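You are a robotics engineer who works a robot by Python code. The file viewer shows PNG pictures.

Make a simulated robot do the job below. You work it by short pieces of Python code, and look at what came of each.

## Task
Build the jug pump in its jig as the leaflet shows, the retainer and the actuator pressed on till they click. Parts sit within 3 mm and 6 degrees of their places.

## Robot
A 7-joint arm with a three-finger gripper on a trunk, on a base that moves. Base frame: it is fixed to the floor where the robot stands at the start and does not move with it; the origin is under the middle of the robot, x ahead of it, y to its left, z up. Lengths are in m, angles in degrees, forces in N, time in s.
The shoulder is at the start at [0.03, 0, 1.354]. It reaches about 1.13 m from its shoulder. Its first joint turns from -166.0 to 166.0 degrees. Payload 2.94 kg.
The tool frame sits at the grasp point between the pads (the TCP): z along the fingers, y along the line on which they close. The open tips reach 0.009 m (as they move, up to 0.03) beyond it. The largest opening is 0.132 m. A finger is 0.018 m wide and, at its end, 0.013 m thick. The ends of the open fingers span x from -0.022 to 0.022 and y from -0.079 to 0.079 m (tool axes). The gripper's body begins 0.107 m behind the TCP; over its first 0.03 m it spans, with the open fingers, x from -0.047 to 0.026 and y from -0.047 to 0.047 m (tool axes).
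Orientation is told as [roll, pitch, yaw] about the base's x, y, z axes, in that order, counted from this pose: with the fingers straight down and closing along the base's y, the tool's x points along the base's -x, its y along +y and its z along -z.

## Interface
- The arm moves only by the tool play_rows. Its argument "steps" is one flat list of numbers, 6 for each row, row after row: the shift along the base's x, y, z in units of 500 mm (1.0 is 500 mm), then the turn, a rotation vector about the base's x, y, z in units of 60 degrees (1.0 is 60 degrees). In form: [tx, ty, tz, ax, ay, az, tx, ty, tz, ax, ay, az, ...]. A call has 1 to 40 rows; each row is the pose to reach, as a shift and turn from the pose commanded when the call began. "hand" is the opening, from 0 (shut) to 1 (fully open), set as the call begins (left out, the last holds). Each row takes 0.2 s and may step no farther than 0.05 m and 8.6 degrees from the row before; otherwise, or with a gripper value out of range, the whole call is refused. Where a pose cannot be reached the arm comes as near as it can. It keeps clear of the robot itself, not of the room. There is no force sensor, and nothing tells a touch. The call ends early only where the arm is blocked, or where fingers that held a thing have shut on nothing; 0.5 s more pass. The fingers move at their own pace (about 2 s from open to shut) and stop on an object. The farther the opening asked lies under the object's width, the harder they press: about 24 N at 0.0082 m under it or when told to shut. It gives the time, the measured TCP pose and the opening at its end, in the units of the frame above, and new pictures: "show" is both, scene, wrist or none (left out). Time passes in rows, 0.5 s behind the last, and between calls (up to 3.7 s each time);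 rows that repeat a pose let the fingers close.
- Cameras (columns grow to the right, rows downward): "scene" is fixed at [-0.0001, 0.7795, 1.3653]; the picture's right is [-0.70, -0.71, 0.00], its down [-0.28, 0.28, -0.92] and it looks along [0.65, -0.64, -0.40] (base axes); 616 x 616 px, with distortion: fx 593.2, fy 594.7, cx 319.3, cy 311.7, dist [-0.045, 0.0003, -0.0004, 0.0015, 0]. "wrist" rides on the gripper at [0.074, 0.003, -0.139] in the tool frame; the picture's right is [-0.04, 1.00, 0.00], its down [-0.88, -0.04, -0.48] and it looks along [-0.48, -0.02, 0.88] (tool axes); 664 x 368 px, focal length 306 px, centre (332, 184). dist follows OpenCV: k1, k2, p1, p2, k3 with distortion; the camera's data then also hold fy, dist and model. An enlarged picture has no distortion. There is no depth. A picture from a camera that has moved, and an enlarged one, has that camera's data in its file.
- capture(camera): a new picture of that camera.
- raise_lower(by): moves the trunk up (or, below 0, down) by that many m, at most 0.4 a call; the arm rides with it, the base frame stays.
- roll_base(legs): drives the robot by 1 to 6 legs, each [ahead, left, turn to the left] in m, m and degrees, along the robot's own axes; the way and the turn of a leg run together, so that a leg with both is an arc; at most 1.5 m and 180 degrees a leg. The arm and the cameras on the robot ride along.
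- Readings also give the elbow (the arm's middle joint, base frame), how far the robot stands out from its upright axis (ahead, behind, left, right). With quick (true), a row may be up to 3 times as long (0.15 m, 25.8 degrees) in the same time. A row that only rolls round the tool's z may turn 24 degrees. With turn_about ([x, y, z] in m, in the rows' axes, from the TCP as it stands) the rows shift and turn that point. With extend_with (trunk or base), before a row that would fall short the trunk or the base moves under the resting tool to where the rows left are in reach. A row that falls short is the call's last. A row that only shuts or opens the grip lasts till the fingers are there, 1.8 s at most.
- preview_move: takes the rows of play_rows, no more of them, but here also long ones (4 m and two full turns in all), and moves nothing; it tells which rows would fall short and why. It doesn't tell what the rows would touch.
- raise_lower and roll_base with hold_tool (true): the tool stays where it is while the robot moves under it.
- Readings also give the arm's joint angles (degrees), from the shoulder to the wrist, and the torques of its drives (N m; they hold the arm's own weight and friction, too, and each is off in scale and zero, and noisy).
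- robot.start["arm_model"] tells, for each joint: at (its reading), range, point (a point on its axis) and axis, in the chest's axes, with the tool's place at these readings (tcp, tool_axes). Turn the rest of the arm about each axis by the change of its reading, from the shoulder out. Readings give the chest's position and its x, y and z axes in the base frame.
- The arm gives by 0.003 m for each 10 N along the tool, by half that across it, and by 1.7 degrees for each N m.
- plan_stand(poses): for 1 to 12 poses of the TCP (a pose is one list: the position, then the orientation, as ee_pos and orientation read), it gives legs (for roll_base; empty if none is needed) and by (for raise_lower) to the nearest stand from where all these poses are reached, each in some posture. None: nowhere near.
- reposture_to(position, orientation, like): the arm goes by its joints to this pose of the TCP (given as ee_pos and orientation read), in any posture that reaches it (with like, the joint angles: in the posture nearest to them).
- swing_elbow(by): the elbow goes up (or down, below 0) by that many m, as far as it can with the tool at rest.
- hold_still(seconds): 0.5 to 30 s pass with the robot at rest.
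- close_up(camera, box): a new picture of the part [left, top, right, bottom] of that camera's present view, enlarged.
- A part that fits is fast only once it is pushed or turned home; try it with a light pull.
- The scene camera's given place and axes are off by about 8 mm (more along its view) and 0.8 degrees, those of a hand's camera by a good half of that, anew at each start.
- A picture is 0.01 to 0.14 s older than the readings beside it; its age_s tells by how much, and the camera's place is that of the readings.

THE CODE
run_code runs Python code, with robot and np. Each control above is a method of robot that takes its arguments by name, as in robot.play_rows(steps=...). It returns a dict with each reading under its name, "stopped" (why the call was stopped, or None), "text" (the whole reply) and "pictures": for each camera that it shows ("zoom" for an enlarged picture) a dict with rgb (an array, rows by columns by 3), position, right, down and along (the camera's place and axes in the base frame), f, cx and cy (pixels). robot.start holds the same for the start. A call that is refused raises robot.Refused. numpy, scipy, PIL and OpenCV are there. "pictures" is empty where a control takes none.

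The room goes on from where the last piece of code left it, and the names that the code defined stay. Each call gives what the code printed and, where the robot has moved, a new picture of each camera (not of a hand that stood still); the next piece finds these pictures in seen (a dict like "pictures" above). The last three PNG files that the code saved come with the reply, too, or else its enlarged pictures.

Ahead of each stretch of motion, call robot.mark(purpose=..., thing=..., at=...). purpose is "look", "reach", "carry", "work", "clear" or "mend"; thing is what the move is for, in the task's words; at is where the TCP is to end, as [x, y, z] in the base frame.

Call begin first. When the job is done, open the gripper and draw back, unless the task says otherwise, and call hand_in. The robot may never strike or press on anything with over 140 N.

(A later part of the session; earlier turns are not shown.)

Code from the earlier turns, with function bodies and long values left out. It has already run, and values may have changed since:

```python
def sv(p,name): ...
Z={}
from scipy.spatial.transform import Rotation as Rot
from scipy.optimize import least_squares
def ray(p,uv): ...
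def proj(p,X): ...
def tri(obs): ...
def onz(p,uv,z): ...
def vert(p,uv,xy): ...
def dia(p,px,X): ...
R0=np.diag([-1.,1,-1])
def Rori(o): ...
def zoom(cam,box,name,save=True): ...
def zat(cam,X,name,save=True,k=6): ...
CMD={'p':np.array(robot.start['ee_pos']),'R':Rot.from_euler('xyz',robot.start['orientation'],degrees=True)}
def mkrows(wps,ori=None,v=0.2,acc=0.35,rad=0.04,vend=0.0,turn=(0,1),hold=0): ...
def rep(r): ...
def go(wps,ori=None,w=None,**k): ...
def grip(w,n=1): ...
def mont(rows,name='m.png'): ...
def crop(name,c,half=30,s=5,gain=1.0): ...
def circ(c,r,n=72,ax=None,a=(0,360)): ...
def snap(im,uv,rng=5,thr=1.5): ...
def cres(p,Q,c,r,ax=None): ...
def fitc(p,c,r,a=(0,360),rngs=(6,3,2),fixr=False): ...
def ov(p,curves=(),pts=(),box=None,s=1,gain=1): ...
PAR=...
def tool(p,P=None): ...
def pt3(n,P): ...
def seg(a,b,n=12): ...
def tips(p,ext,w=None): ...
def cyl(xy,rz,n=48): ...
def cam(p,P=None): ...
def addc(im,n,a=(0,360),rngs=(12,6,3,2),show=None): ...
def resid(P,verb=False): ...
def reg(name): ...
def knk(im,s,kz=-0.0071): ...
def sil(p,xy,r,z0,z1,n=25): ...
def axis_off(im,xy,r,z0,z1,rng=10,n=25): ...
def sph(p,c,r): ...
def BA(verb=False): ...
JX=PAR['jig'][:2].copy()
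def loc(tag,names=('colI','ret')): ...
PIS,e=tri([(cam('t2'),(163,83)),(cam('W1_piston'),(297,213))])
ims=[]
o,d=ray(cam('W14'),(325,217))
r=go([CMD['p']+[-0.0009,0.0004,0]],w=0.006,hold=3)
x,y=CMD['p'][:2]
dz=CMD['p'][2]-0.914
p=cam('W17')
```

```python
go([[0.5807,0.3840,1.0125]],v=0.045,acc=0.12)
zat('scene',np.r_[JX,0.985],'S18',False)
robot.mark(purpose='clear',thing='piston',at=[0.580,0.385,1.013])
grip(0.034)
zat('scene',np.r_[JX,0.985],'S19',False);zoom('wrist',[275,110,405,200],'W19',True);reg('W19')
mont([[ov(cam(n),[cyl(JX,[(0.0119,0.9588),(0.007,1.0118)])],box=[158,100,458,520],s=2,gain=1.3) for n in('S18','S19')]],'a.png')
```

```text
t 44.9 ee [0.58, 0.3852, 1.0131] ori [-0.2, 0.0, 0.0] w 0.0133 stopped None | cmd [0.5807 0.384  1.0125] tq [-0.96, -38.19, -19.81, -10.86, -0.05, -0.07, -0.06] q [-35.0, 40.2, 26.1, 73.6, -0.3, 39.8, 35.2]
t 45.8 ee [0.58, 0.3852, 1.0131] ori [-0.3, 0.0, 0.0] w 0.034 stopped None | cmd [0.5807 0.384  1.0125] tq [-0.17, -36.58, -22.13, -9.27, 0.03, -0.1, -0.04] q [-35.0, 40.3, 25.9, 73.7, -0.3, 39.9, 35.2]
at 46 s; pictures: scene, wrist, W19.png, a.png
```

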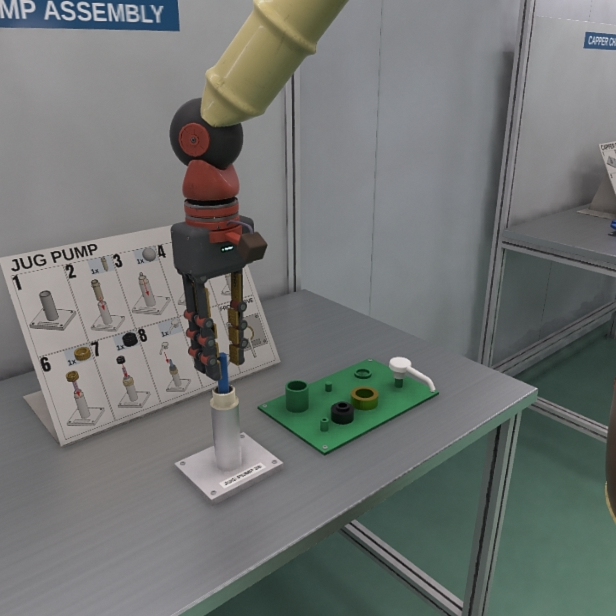

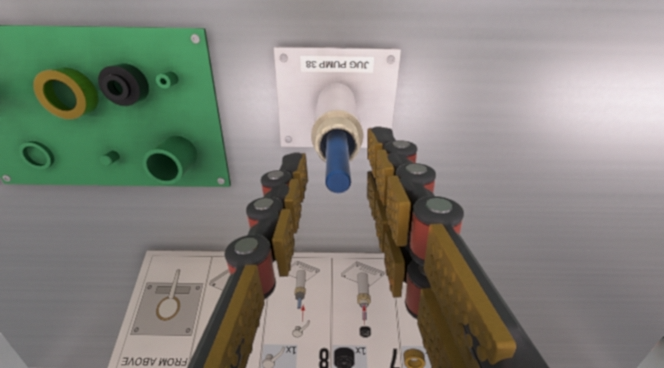

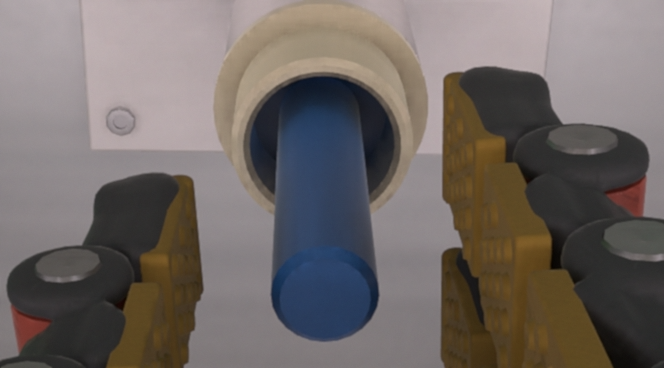

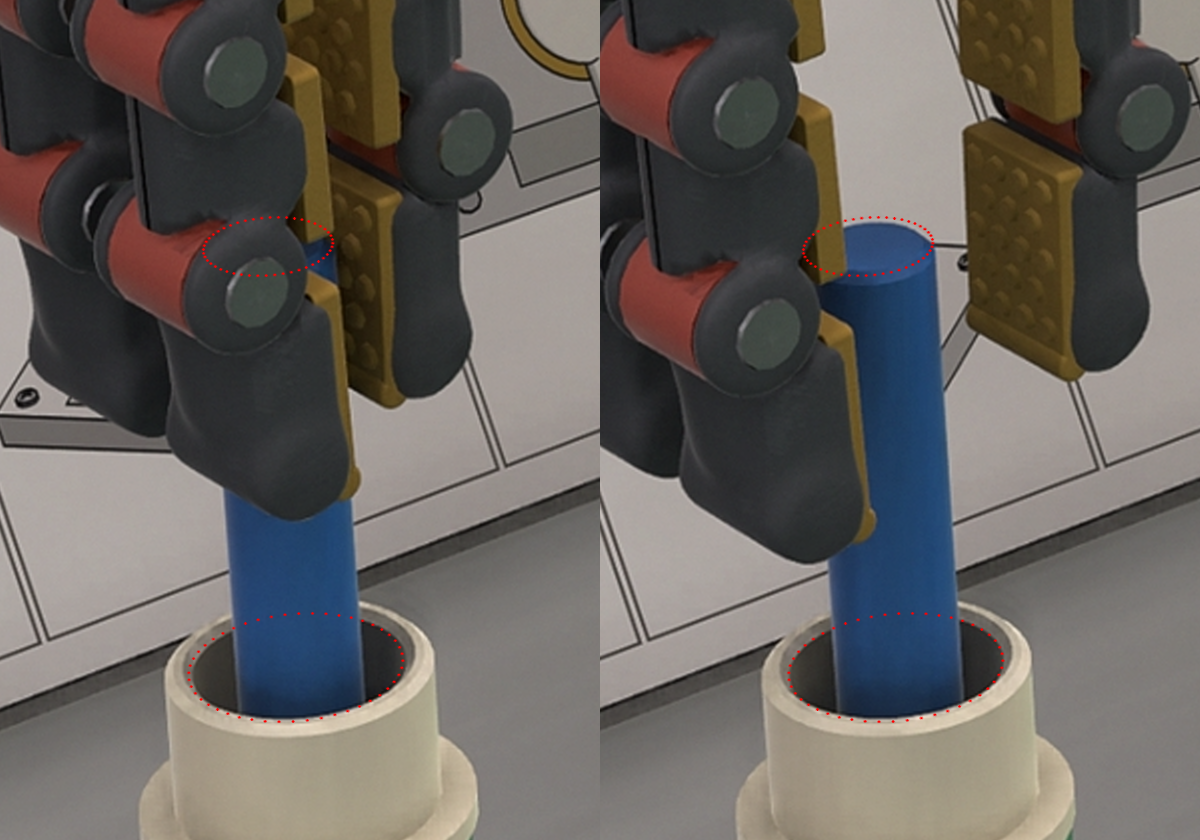

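```python
COL=PAR['colO'][:2].copy();print(COL)
robot.mark(purpose='reach',thing='collar',at=[0.558,0.118,0.860])
x,y=CMD['p'][:2];tx,ty=COL+[0.0010,-0.0008]
wp=[[x,y,1.072],[tx,ty,0.99],[tx,ty,0.859]];kw=dict(rad=[(0.04,0.05),(0.09,0.08)],v=0.2,acc=0.22,turn=(0.2,0.8))
rows,_,_=mkrows(wp,[0,0,-55],**kw);print(robot.preview_move(steps=[float(v) for v in rows.ravel()])['text']);print(rows[:7,:3]*0.5+CMD['p'])
go(wp,[0,0,-55],w=0.063,**kw)
zoom('wrist',[240,105,440,216],'W20',False);reg('W20')
p=cam('W20');mont([[ov(p,[cyl(COL,[(0.0232,0.8518)]),tips(p,0.0213)],s=1.5,gain=1.2)]],'b.png')
loc('W20')
```

```text
[0.5585 0.1187]
every row is in reach
[[0.5807 0.384  1.016 ]
 [0.5807 0.384  1.0265]
 [0.5806 0.3826 1.0439]
 [0.5793 0.3663 1.0604]
 [0.5768 0.3354 1.057 ]
 [0.5741 0.3014 1.0465]
 [0.5714 0.2674 1.0361]]
t 49.5 ee [0.5574, 0.1195, 0.8592] ori [0.0, -0.2, -55.1] w 0.0635 stopped None | cmd [0.5595 0.1179 0.859 ] tq [-0.04, -33.29, -18.27, -4.33, -0.03, -0.14, -0.06] q [-12.7, 41.7, 39.2, 82.5, -0.7, 16.4, 68.4]
colI hand err mm [-1.3 -1.1 -0. ] -0.07 72
ret hand err mm [-1.4  -0.78 -0.  ] -0.01 70
at 50 s; pictures: scene, wrist, b.png
```

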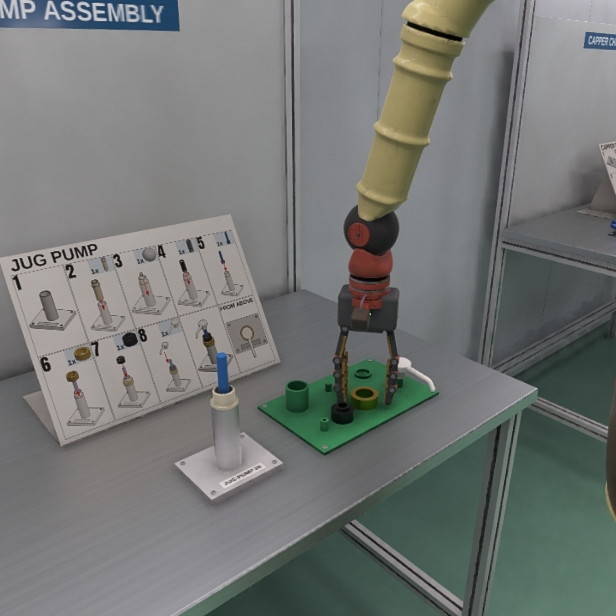

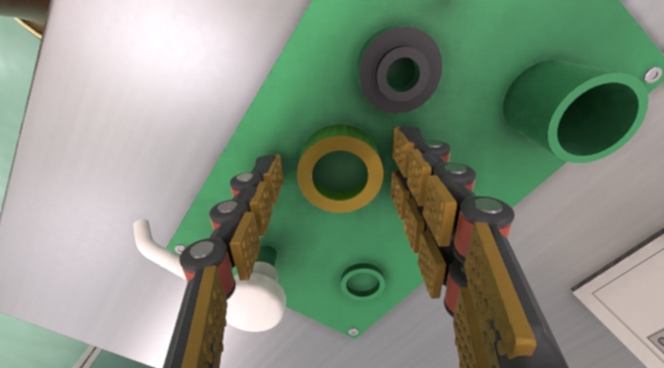

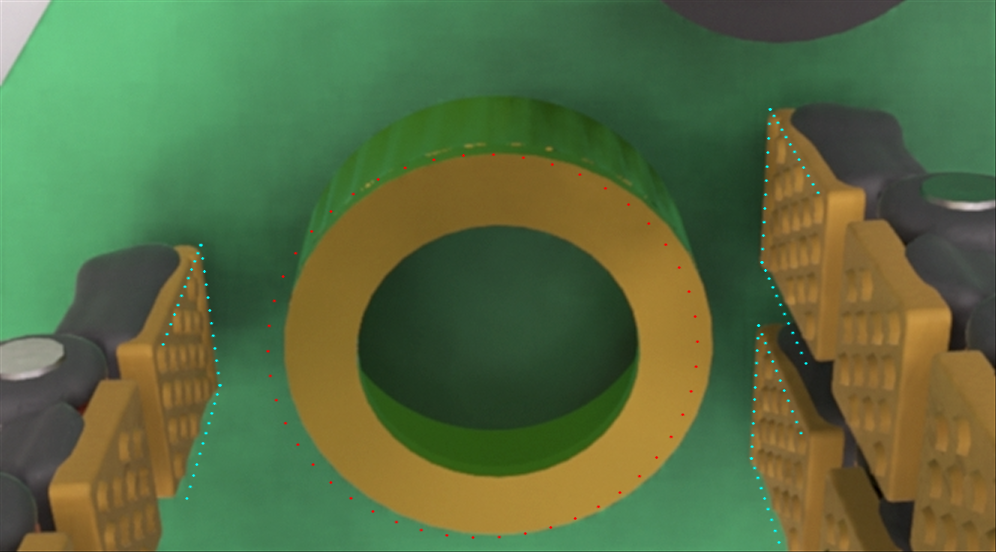

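```python
zoom('wrist',[115,205,305,340],'W20_spout',False)
r=go([CMD['p']+[0.0009,0.0005,0]],w=0.039,hold=3)
assert 0.042<r['grip_width']<0.049
zoom('wrist',[260,115,420,220],'W21',False);reg('W21')
robot.mark(purpose='carry',thing='collar',at=[0.580,0.385,0.953])
x,y=CMD['p'][:2]
wp=[[x,y,1.06],[0.5805,0.3842,1.085],[0.5805,0.3842,0.980]];kw=dict(rad=[(0.16,0.11),(0.05,0.03)],v=0.18,acc=0.16)
rows,_,_=mkrows(wp,**kw);print(rows[-10:,:3]*0.5+CMD['p'])
go(wp,**kw)
zoom('wrist',[260,115,420,220],'W22',False);reg('W22');zat('scene',np.r_[JX,0.965],'S22',False)
dz=CMD['p'][2]-0.859
p=cam('W22');mont([[ov(p,[cyl(JX,[(0.0119,0.9588)]),cyl(JX,[(0.01535,0.8518+dz),(0.0232,0.8518+dz)])],s=1.5,gain=1.1)]],'b.png')
mont([[ov(cam('S22'),[cyl(JX,[(0.019,0.939)]),cyl(JX,[(0.0232,0.8518+dz),(0.0232,0.833+dz)])],box=[130,120,486,466],s=2.5,gain=1.3)]],'a.png')
```

```text
t 50.4 ee [0.5574, 0.1195, 0.8603] ori [-0.2, -0.1, -54.9] w 0.0451 stopped None | cmd [0.5604 0.1184 0.859 ] tq [-0.08, -32.33, -18.24, -5.2, -0.02, -0.07, -0.05] q [-12.8, 41.7, 39.0, 82.4, -0.8, 16.6, 68.6]
[[0.5706 0.2533 1.0727]
 [0.5733 0.2888 1.076 ]
 [0.576  0.3244 1.0794]
 [0.5787 0.36   1.08  ]
 [0.5805 0.3839 1.0591]
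 [0.5805 0.3842 1.0307]
 [0.5805 0.3842 1.0085]
 [0.5805 0.3842 0.9927]
 [0.5805 0.3842 0.9832]
 [0.5805 0.3842 0.98  ]]
t 54.9 ee [0.5804, 0.3853, 0.9814] ori [-0.2, -0.1, -55.1] w 0.0451 stopped None | cmd [0.5805 0.3842 0.98  ] tq [-0.05, -36.76, -22.02, -9.5, -0.06, -0.09, 0.0] q [-35.1, 42.7, 27.8, 71.3, -0.3, 38.1, 90.4]
at 55 s; pictures: scene, wrist, b.png, a.png
```

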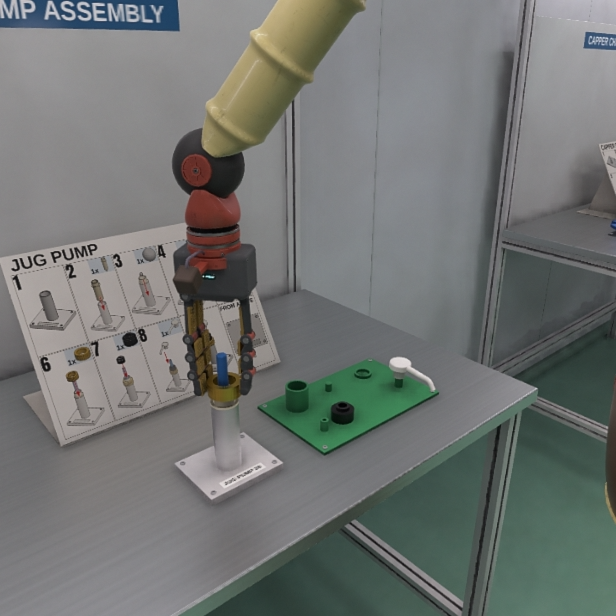

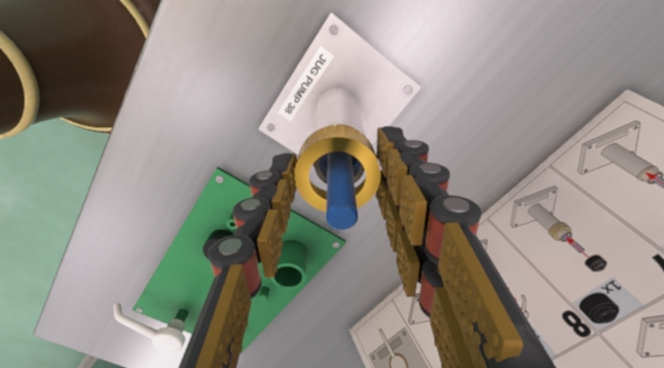

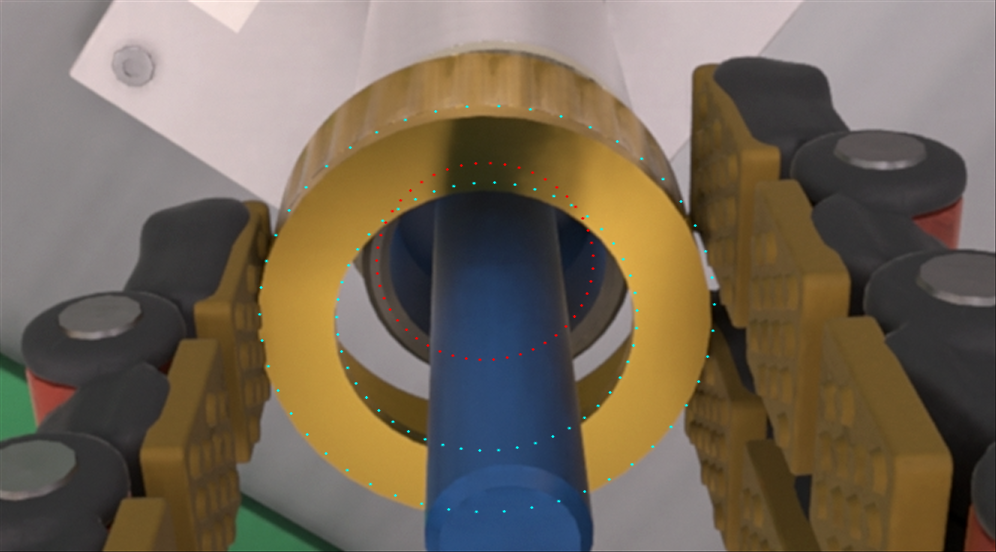

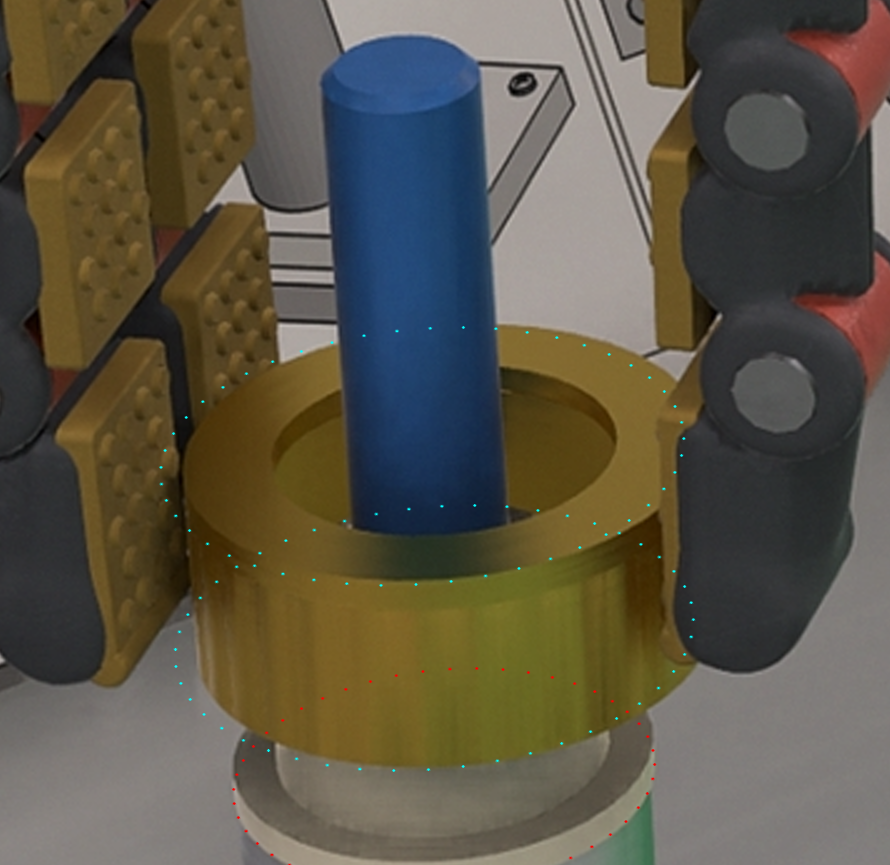

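```python
def screws(tag,ns):
    cs=[]
    for n in ns:
        zat('wrist',pt3(n,PAR),tag+'_'+n,False);cs.append(crop(tag+'_'+n,proj(cam(tag+'_'+n),pt3(n,PAR))[0],50,3))
    return cs
cs=screws('W22',['j1','j2','j3','s2','s3'])+[crop('S22',knk('S22',-1,-0.0065),50,3)]
mont([cs[:3],cs[3:]])
```

```text
at 55 s; pictures: m.png
```

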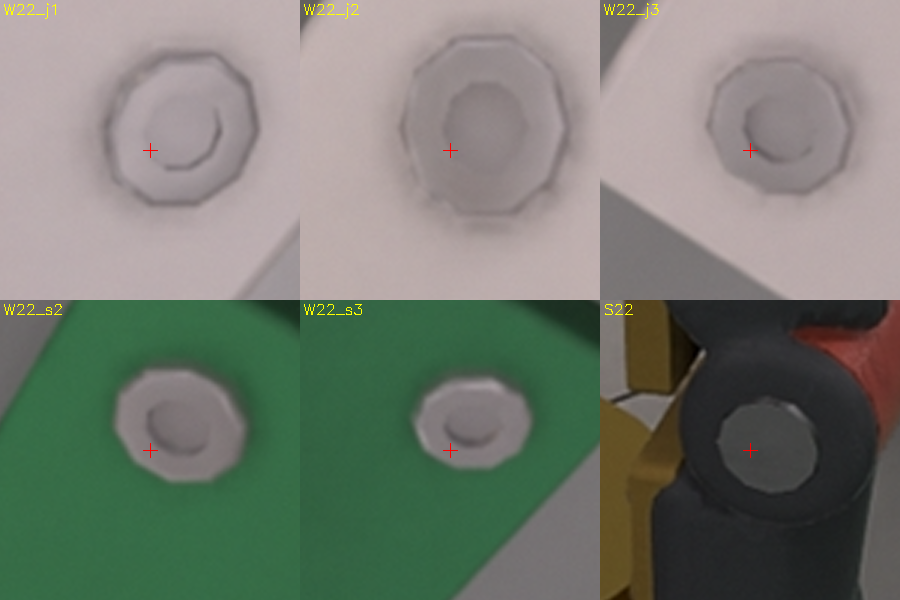

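```python
def resect(tag,picks,kn=()):
    p=Z[tag];key='e%.1f'%p['t'];e0=PAR[key].copy()
    obs=[(tag+'_'+n,n,proj(cam(tag+'_'+n),pt3(n,PAR))[0]+np.array(d)/3) for n,d in picks.items()]
    ko=[(im,s,kz,knk(im,s,kz)+np.array(d)/3) for im,s,kz,d in kn]
    def f(x):
        PAR[key]=e0+x/1e3
        return np.concatenate([proj(cam(im),pt3(n,PAR))[0]-uv for im,n,uv in obs]+[(knk(im,s,kz)-uv)/2 for im,s,kz,uv in ko]+[x[:3]/1.5,x[3:]/4])
    s=least_squares(f,np.zeros(6));print('res',f(s.x).round(1))
    o,R=tool(p);print('hand',o,'minus cmd',((o-CMD['p'])*1e3).round(2),'rot',(Rot.from_matrix(R@R0.T)*CMD['R'].inv()).as_rotvec(degrees=True).round(2))
resect('W22',{'j1':(34,-19),'j2':(35,-23),'j3':(29,-23),'s2':(29,-23),'s3':(22,-25)},[('S22',-1,-0.0065,(18,-3))])
def fit3(obs,c0,ax_free=True):
    def f(x):
        c=c0+x[:3]/1e3;ax=np.array([x[3]/1e3,x[4]/1e3,1])
        return np.concatenate([cres(cam(im),Q,c+dz*ax,r,ax)/np.sqrt(len(Q)/6) for im,Q,r,dz in obs]+[x[3:]/(20 if ax_free else .1)])
    s=least_squares(f,np.zeros(5),loss='soft_l1');print('offset mm',s.x[:3].round(2),'tilt deg',np.degrees(s.x[3:]/1e3).round(2),'cost',round(s.cost,2));return s.x
c0=np.r_[JX,0.8518+dz];obs=[]
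for im,r,a,d in[('W22',0.01535,(-20,270),[0.0005,-0.0008,0]),('W22',0.0232,(60,190),[0.0005,-0.0008,0]),('S22',0.01535,(30,270),[-0.001,-0.002,0])]:
    c,r2,Q=fitc(cam(im),c0+d,r,a,rngs=(4,3,2));print(im,((c-c0)*1e3).round(2),r2,len(Q));obs.append((im,Q,r,0))
x=fit3(obs,c0)
axis_off('S6_body',JX,0.015,0.947,0.957,rng=4)
for a in[(225,265),(-15,25)]: print(fitc(cam('W22'),np.r_[JX,0.959],0.015,a,rngs=(4,3),fixr=True)[0]-np.r_[JX,0.959])
mont([[ov(cam('W22'),[cyl(JX,[(0.0119,0.9588),(0.015,0.959)]),circ(c0+x[:3]/1e3,0.01535)],s=1.5,gain=1.1)]],'b.png')
```

```text
res [-0.4 -0.2  0.1 -0.2  0.3  0.4 -0.2 -0.2  0.1  0.4 -0.  -0.3 -0.7 -0.6  0.3 -1.3 -0.3  0.1]
hand [0.5786 0.3846 0.9818] minus cmd [-1.86  0.43  1.82] rot [-0.33  0.01 -0.06]
W22 [ 0.53 -0.94  0.  ] 0.015560249443308388 20
W22 [-0.53  0.13  0.  ] 0.022086943265129253 30
S22 [-0.72 -1.77  0.  ] 0.01537255525071764 70
offset mm [ 0.32 -1.18 -0.18] tilt deg [-1.25  0.26] cost 41.12
S6_body dir [0.56 0.83] offset mm at z0,z1 [0.35 0.28] radius [15.03 15.02]
[ 0.0002 -0.0002  0.    ]
[ 0.0001 -0.0004  0.    ]
at 55 s; pictures: b.png
```

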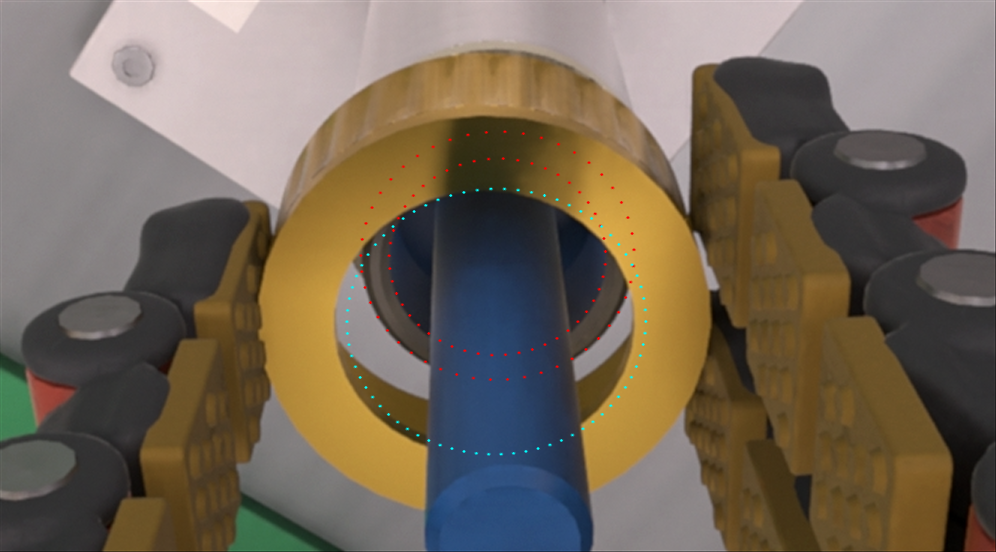

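```python
obs=[]
for im,r,a in[('W22',0.01535,(-20,270)),('W22',0.0232,(60,190)),('S22',0.01535,(30,270))]:
    c,r2,Q=fitc(cam(im),c0+[-0.0007,-0.0019,0],r,a,rngs=(5,3,2));print(im,((c-c0)*1e3).round(2),r2,len(Q));obs.append((im,Q,r,0))
x=fit3(obs,c0)
axis_off('S22',JX,0.015,0.9435,0.948,rng=4)
```

```text
W22 [-0.64 -2.    0.  ] 0.01537669970298121 69
W22 [-0.5  -2.12  0.  ] 0.02330200915803043 72
S22 [-0.71 -1.77  0.  ] 0.015374451073403234 70
offset mm [-0.57 -2.03 -0.14] tilt deg [0.11 0.04] cost 1.51
S22 dir [0.56 0.83] offset mm at z0,z1 [ 0.27 -0.25] radius [14.72 14.39]
at 55 s; pictures: none, as the robot has not moved
```

```python
x,y=CMD['p'][:2]+[0.00065,0.0019]
go([[x,y,0.976],[x,y,0.9522]],rad=0.003,v=0.025,acc=0.08)
zoom('wrist',[260,115,420,220],'W23',True);reg('W23');zat('scene',np.r_[JX,0.965],'S23',False)
mont([[ov(cam('S23'),[cyl(JX,[(0.0232,0.9448),(0.0232,0.926)])],box=[130,160,486,526],s=2.5,gain=1.3)]],'a.png')
```

```text
t 56.7 ee [0.5805, 0.388, 0.9547] ori [-0.2, -0.1, -55.1] w 0.0451 stopped None | cmd [0.5812 0.3861 0.9522] tq [-0.27, -38.4, -21.63, -8.6, -0.12, -0.14, -0.02] q [-35.2, 45.4, 28.2, 69.7, -0.4, 36.6, 90.5]
at 57 s; pictures: scene, wrist, W23.png, a.png
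```

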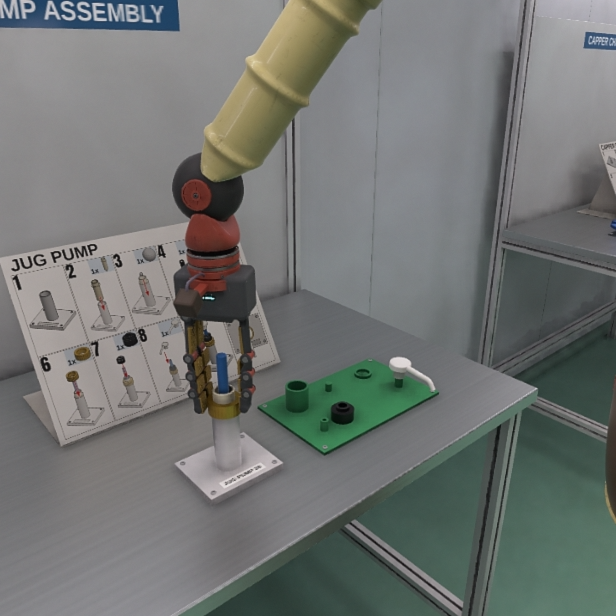

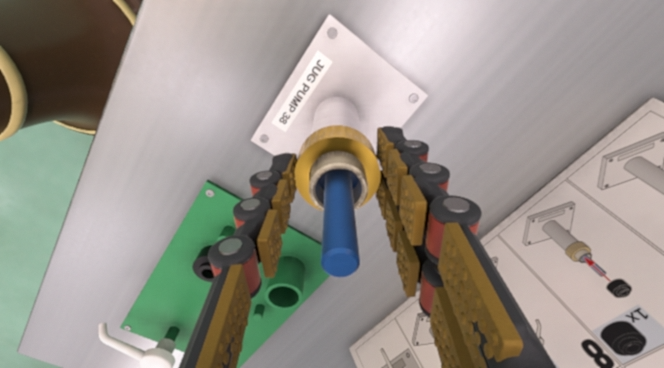

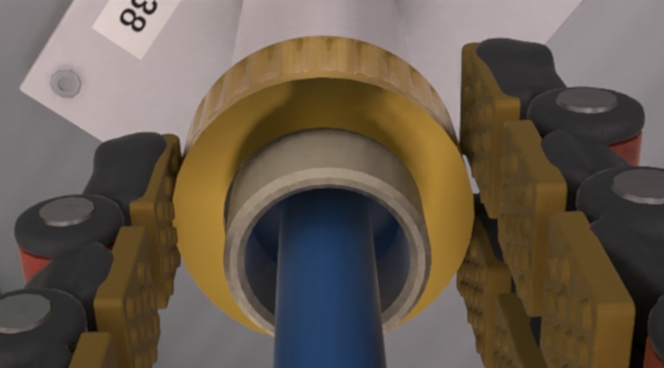

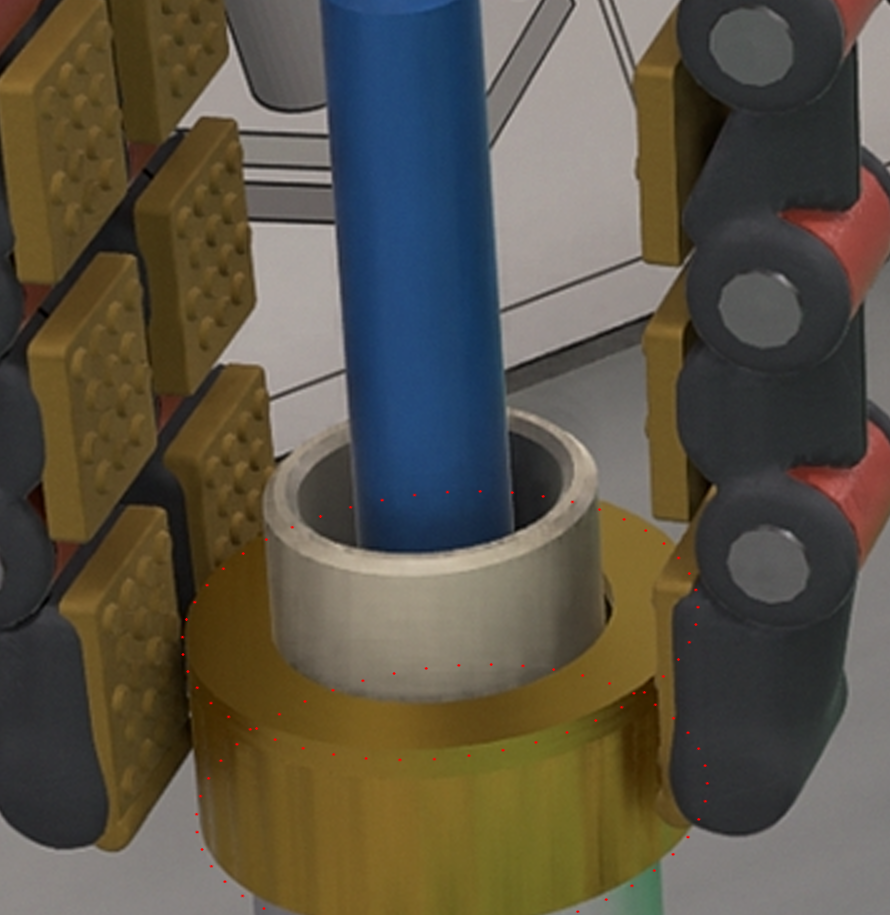

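```python
robot.mark(purpose='clear',thing='collar',at=[0.580,0.386,0.954])
grip(0.054)
RET=PAR['ret'][:2].copy();print(RET)
robot.mark(purpose='reach',thing='retainer',at=[0.553,0.178,0.862])
x,y=CMD['p'][:2];tx,ty=RET+[0.0017,-0.0005]
wp=[[x,y,1.072],[tx,ty,1.0],[tx,ty,0.8607]];kw=dict(rad=[(0.04,0.05),(0.09,0.09)],v=0.19,acc=0.2)
go(wp,**kw)
zoom('wrist',[255,115,425,209],'W24',False);reg('W24')
p=cam('W24');mont([[ov(p,[cyl(RET,[(0.018,0.851),(0.0074,0.8568)]),tips(p,0.022)],s=1.5,gain=1.3)]],'b.png')
loc('W24',['ret'])
zat('scene',np.r_[JX,0.97],'S24',False)
mont([[ov(cam('S24'),[cyl(JX,[(0.0232,0.9448),(0.0069,1.011)])],box=[130,100,486,536],s=2,gain=1.3)]],'a.png')
axis_off('S24',JX,0.0069,0.968,1.008,rng=6);axis_off('S24',JX,0.015,0.951,0.958,rng=4)
```

```text
t 57.7 ee [0.5807, 0.3881, 0.9547] ori [-0.3, -0.3, -55.0] w 0.0534 stopped None | cmd [0.5812 0.3861 0.9522] tq [0.24, -37.58, -21.04, -9.07, -0.07, -0.07, -0.14] q [-35.2, 45.5, 28.2, 69.6, -0.4, 36.7, 90.5]
[0.553  0.1783]
t 61.6 ee [0.5533, 0.1774, 0.8616] ori [-0.2, -0.1, -55.1] w 0.0534 stopped None | cmd [0.5547 0.1778 0.8607] tq [-0.21, -33.26, -18.07, -4.84, -0.05, -0.17, 0.0] q [-18.8, 42.0, 39.3, 80.2, -0.4, 18.3, 74.3]
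ret hand err mm [-0.89 -1.11 -0.  ] -0.01 71
S24 dir [0.56 0.83] offset mm at z0,z1 [-0.05 -0.13] radius [6.95 6.84]
S24 dir [0.56 0.83] offset mm at z0,z1 [0.15 0.19] radius [15.03 14.9 ]
at 62 s; pictures: scene, wrist, b.png, a.png
```

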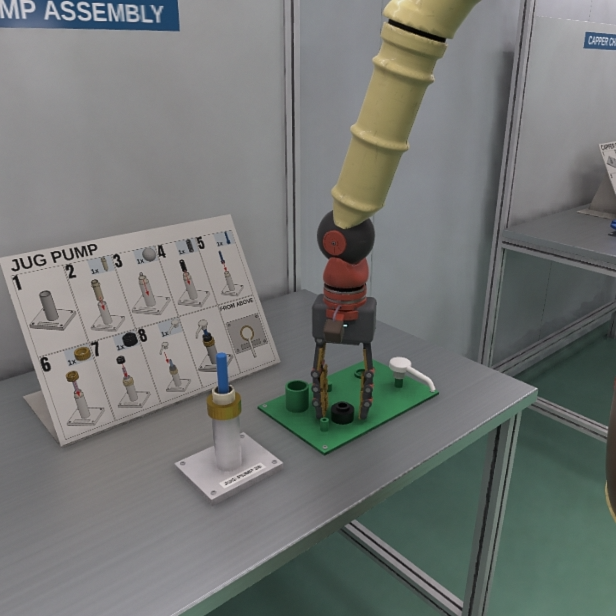

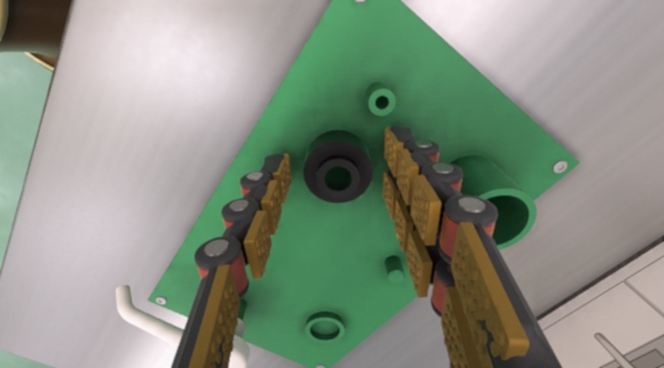

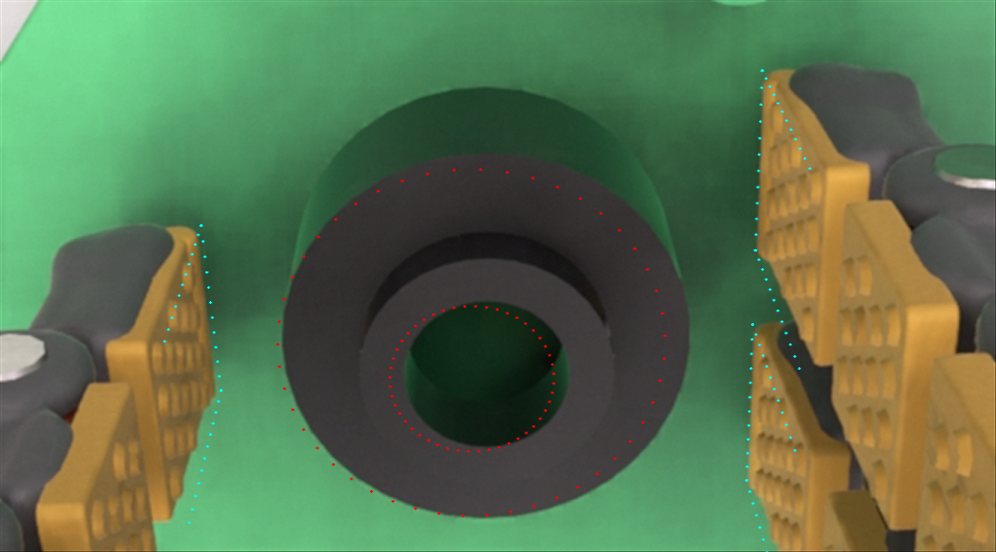

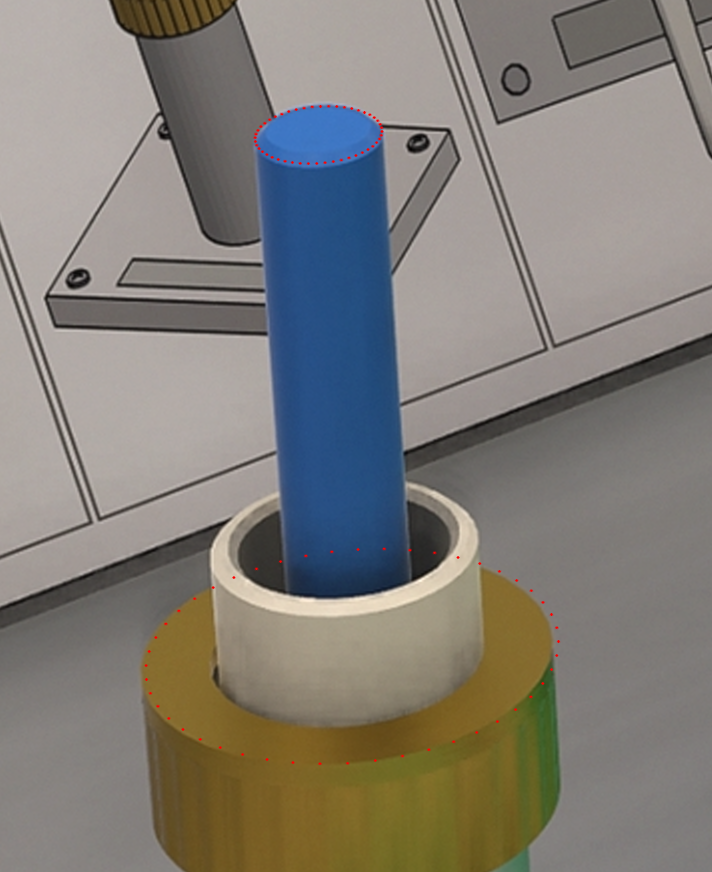

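```python
r=grip(0.025)
assert 0.033<r['grip_width']<0.040
zoom('wrist',[255,115,425,209],'W25',False);reg('W25')
robot.mark(purpose='carry',thing='retainer',at=[0.580,0.386,0.980])
x,y=CMD['p'][:2]
wp=[[x,y,1.06],[0.5811,0.3855,1.072],[0.5811,0.3855,1.046]];kw=dict(rad=[(0.16,0.10),(0.04,0.024)],v=0.18,acc=0.2)
go(wp,**kw)
zoom('wrist',[275,115,405,210],'W26',False);reg('W26');zat('scene',np.r_[JX,1.015],'S26',False)
dz=CMD['p'][2]-0.8607
mont([[ov(cam('S26'),[cyl(JX,[(0.0069,1.011)]),cyl(JX,[(0.0074,0.8568+dz),(0.019,0.833+dz)])],box=[130,120,486,466],s=2.5,gain=1.5)]],'a.png')
mont([screws('W26',['j1','j2','j3','s2'])+[crop('S26',knk('S26',-1,-0.0065),50,3)]])
mont([[ov(cam('W26'),[cyl(JX,[(0.0074,0.8568+dz)])],s=1.5,gain=1.5)]],'b.png')
```

```text
t 62.5 ee [0.5534, 0.1776, 0.8618] ori [-0.3, -0.1, -55.1] w 0.0367 stopped None | cmd [0.5547 0.1778 0.8607] tq [0.12, -32.73, -18.31, -5.52, -0.08, 0.01, -0.04] q [-18.8, 42.0, 39.2, 80.1, -0.5, 18.5, 74.4]
t 66.1 ee [0.5806, 0.3869, 1.0484] ori [-0.3, -0.1, -55.1] w 0.0367 stopped None | cmd [0.5811 0.3855 1.046 ] tq [-0.71, -36.65, -22.46, -9.71, -0.14, -0.18, -0.02] q [-35.1, 36.7, 27.0, 73.2, -0.1, 43.0, 90.3]
at 66 s; pictures: scene, wrist, a.png, m.png, b.png
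```

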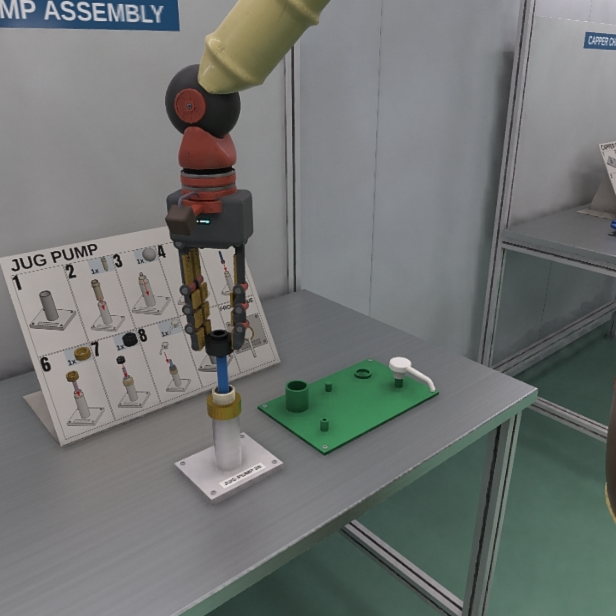

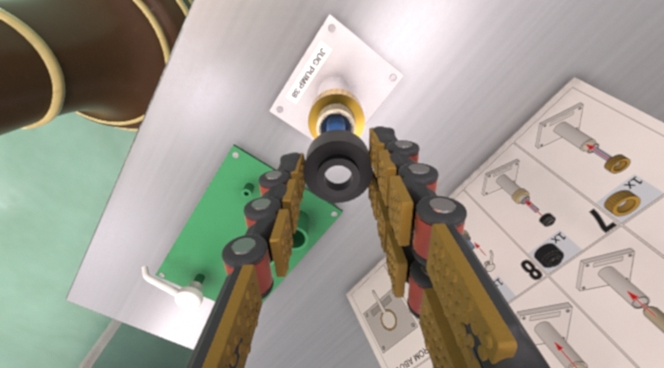

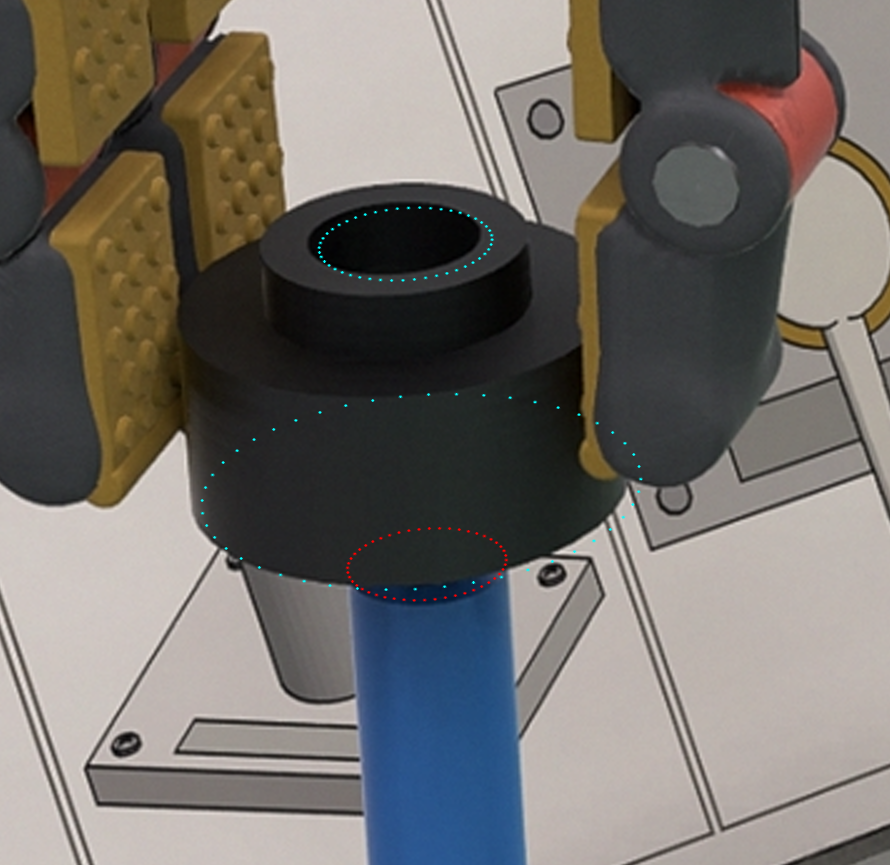

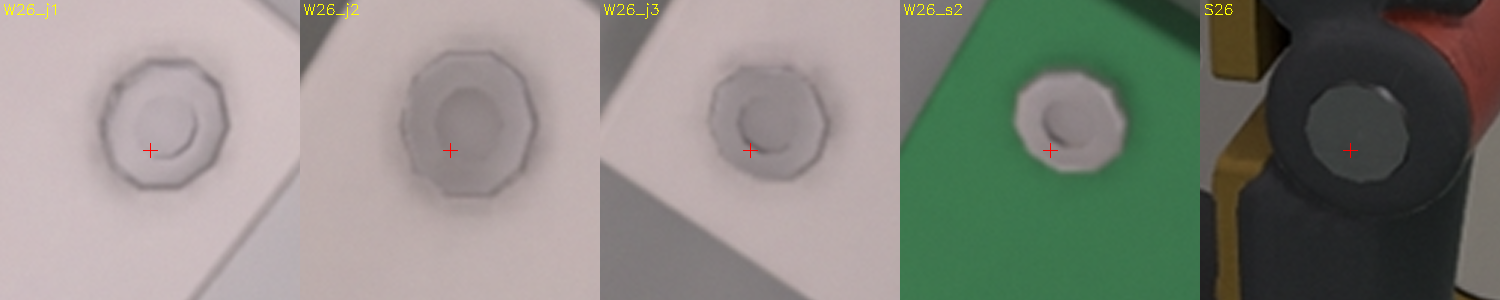

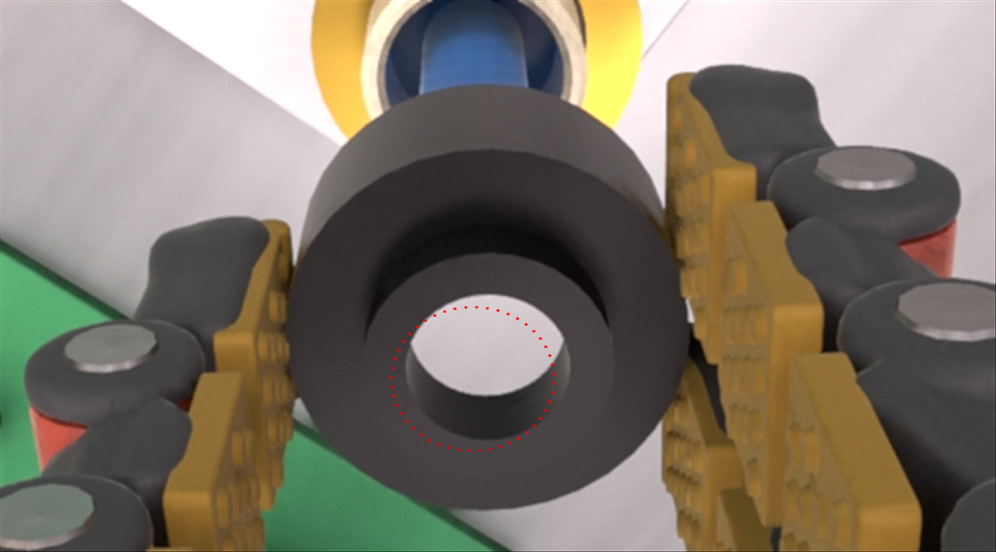

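```python
resect('W26',{'j1':(17,-24),'j2':(20,-26),'j3':(18,-25),'s2':(19,-27)},[('S26',-1,-0.0065,(6,-16))])
c0=np.r_[JX,0.8568+dz];obs=[]
for im,uv,r,a in[('W26',(488/1.5,366/1.5),0.0074,(0,360)),('S26',(130+394/2.5,120+239/2.5),0.0074,(0,360))]:
    c,r2,Q=fitc(cam(im),onz(cam(im),uv,c0[2]),r,a,rngs=(5,3,2));print(im,((c-c0)*1e3).round(2),r2,len(Q));obs.append((im,Q,r,0))
x=fit3(obs,c0)
axis_off('S26',JX,0.0069,0.97,1.005,rng=6)
zoom('wrist',[280,80,391,141],'W26b',False)
for r,z,a in[(0.0119,0.9588,(20,230)),(0.015,0.959,(-5,40)),(0.015,0.959,(210,255))]:
    c,r2,Q=fitc(cam('W26b'),np.r_[JX,z],r,a,rngs=(4,3,2),fixr=True);print((c[:2]-JX)*1e3,len(Q))
axis_off('W26b',JX,0.0069,0.96,0.985,rng=6)
mont([[ov(cam('W26b'),[cyl(JX,[(0.0119,0.9588),(0.015,0.959)]),np.vstack(sil(cam('W26b'),JX,0.0069,0.945,0.99))],s=1.5,gain=1.)]],'b.png')
```

```text
res [ 0.2  0.1 -0.2  0.  -0.  -0.1 -0.1  0.2  0.3 -0.1  0.  -0.5  0.6 -1.   0.3  0.1]
hand [0.5803 0.386  1.0483] minus cmd [-0.84  0.55  2.35] rot [-0.27  0.15 -0.07]
W26 [0.81 0.52 0.  ] 0.007488288234769614 68
S26 [1.6  0.06 0.  ] 0.007404568306926677 72
offset mm [0.63 0.76 0.56] tilt deg [-0.12  0.18] cost 0.61
S26 dir [0.56 0.83] offset mm at z0,z1 [-0.1  -0.12] radius [6.94 6.84]
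[ 0.3567 -0.0371] 72
[0.1828 0.0655] 40
[0.2963 0.095 ] 45
W26b dir [0.83 0.55] offset mm at z0,z1 [0.19 0.17] radius [6.99 7.34]
at 66 s; pictures: b.png
```

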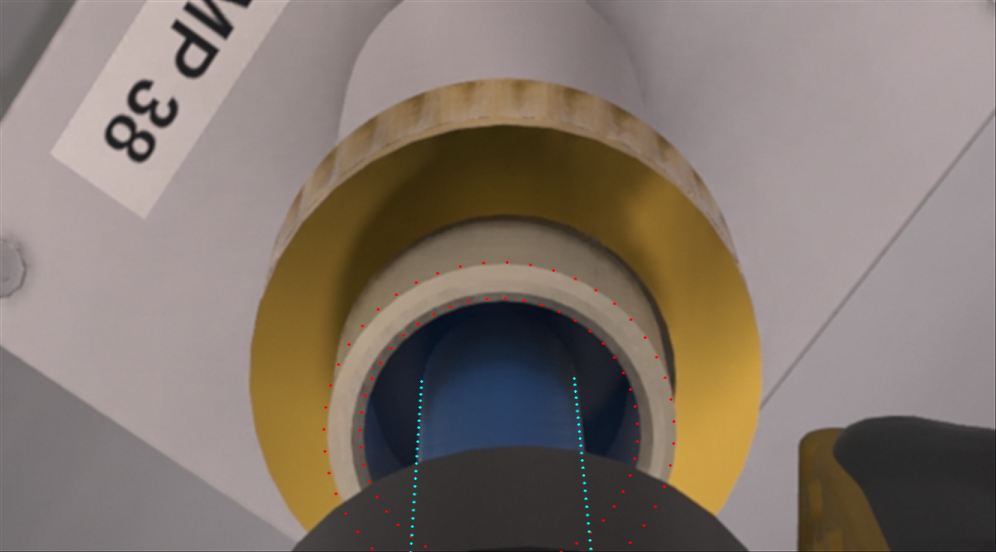

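```python
x,y=CMD['p'][:2]+[-0.0004,-0.0008]
go([[x,y,1.040],[x,y,0.9895]],rad=0.004,v=0.04,acc=0.1)
zoom('wrist',[275,115,405,210],'W27',False);reg('W27');zat('scene',np.r_[JX,0.975],'S27',False)
dz=CMD['p'][2]-0.8607
mont([[ov(cam('S27'),[cyl(JX,[(0.0069,1.011)]),cyl(JX,[(0.0114,0.8568+dz),(0.019,0.833+dz)])],box=[130,110,486,486],s=2.5,gain=1.5)]],'a.png')
mont([screws('W27',['j1','j2','j3','s2'])+[crop('S27',knk('S27',-1,-0.0065),50,3)]])
mont([[ov(cam('W27'),[cyl(JX,[(0.0114,0.8568+dz)])],s=1.5,gain=1.5)]],'b.png')
```

```text
t 68.4 ee [0.5792, 0.385, 0.9905] ori [-0.3, -0.1, -55.1] w 0.0367 stopped None | cmd [0.5807 0.3847 0.9895] tq [0.38, -37.5, -21.9, -9.07, -0.05, -0.11, -0.06] q [-35.0, 41.5, 28.5, 71.0, -0.2, 39.0, 90.2]
at 68 s; pictures: scene, wrist, a.png, m.png, b.png
```

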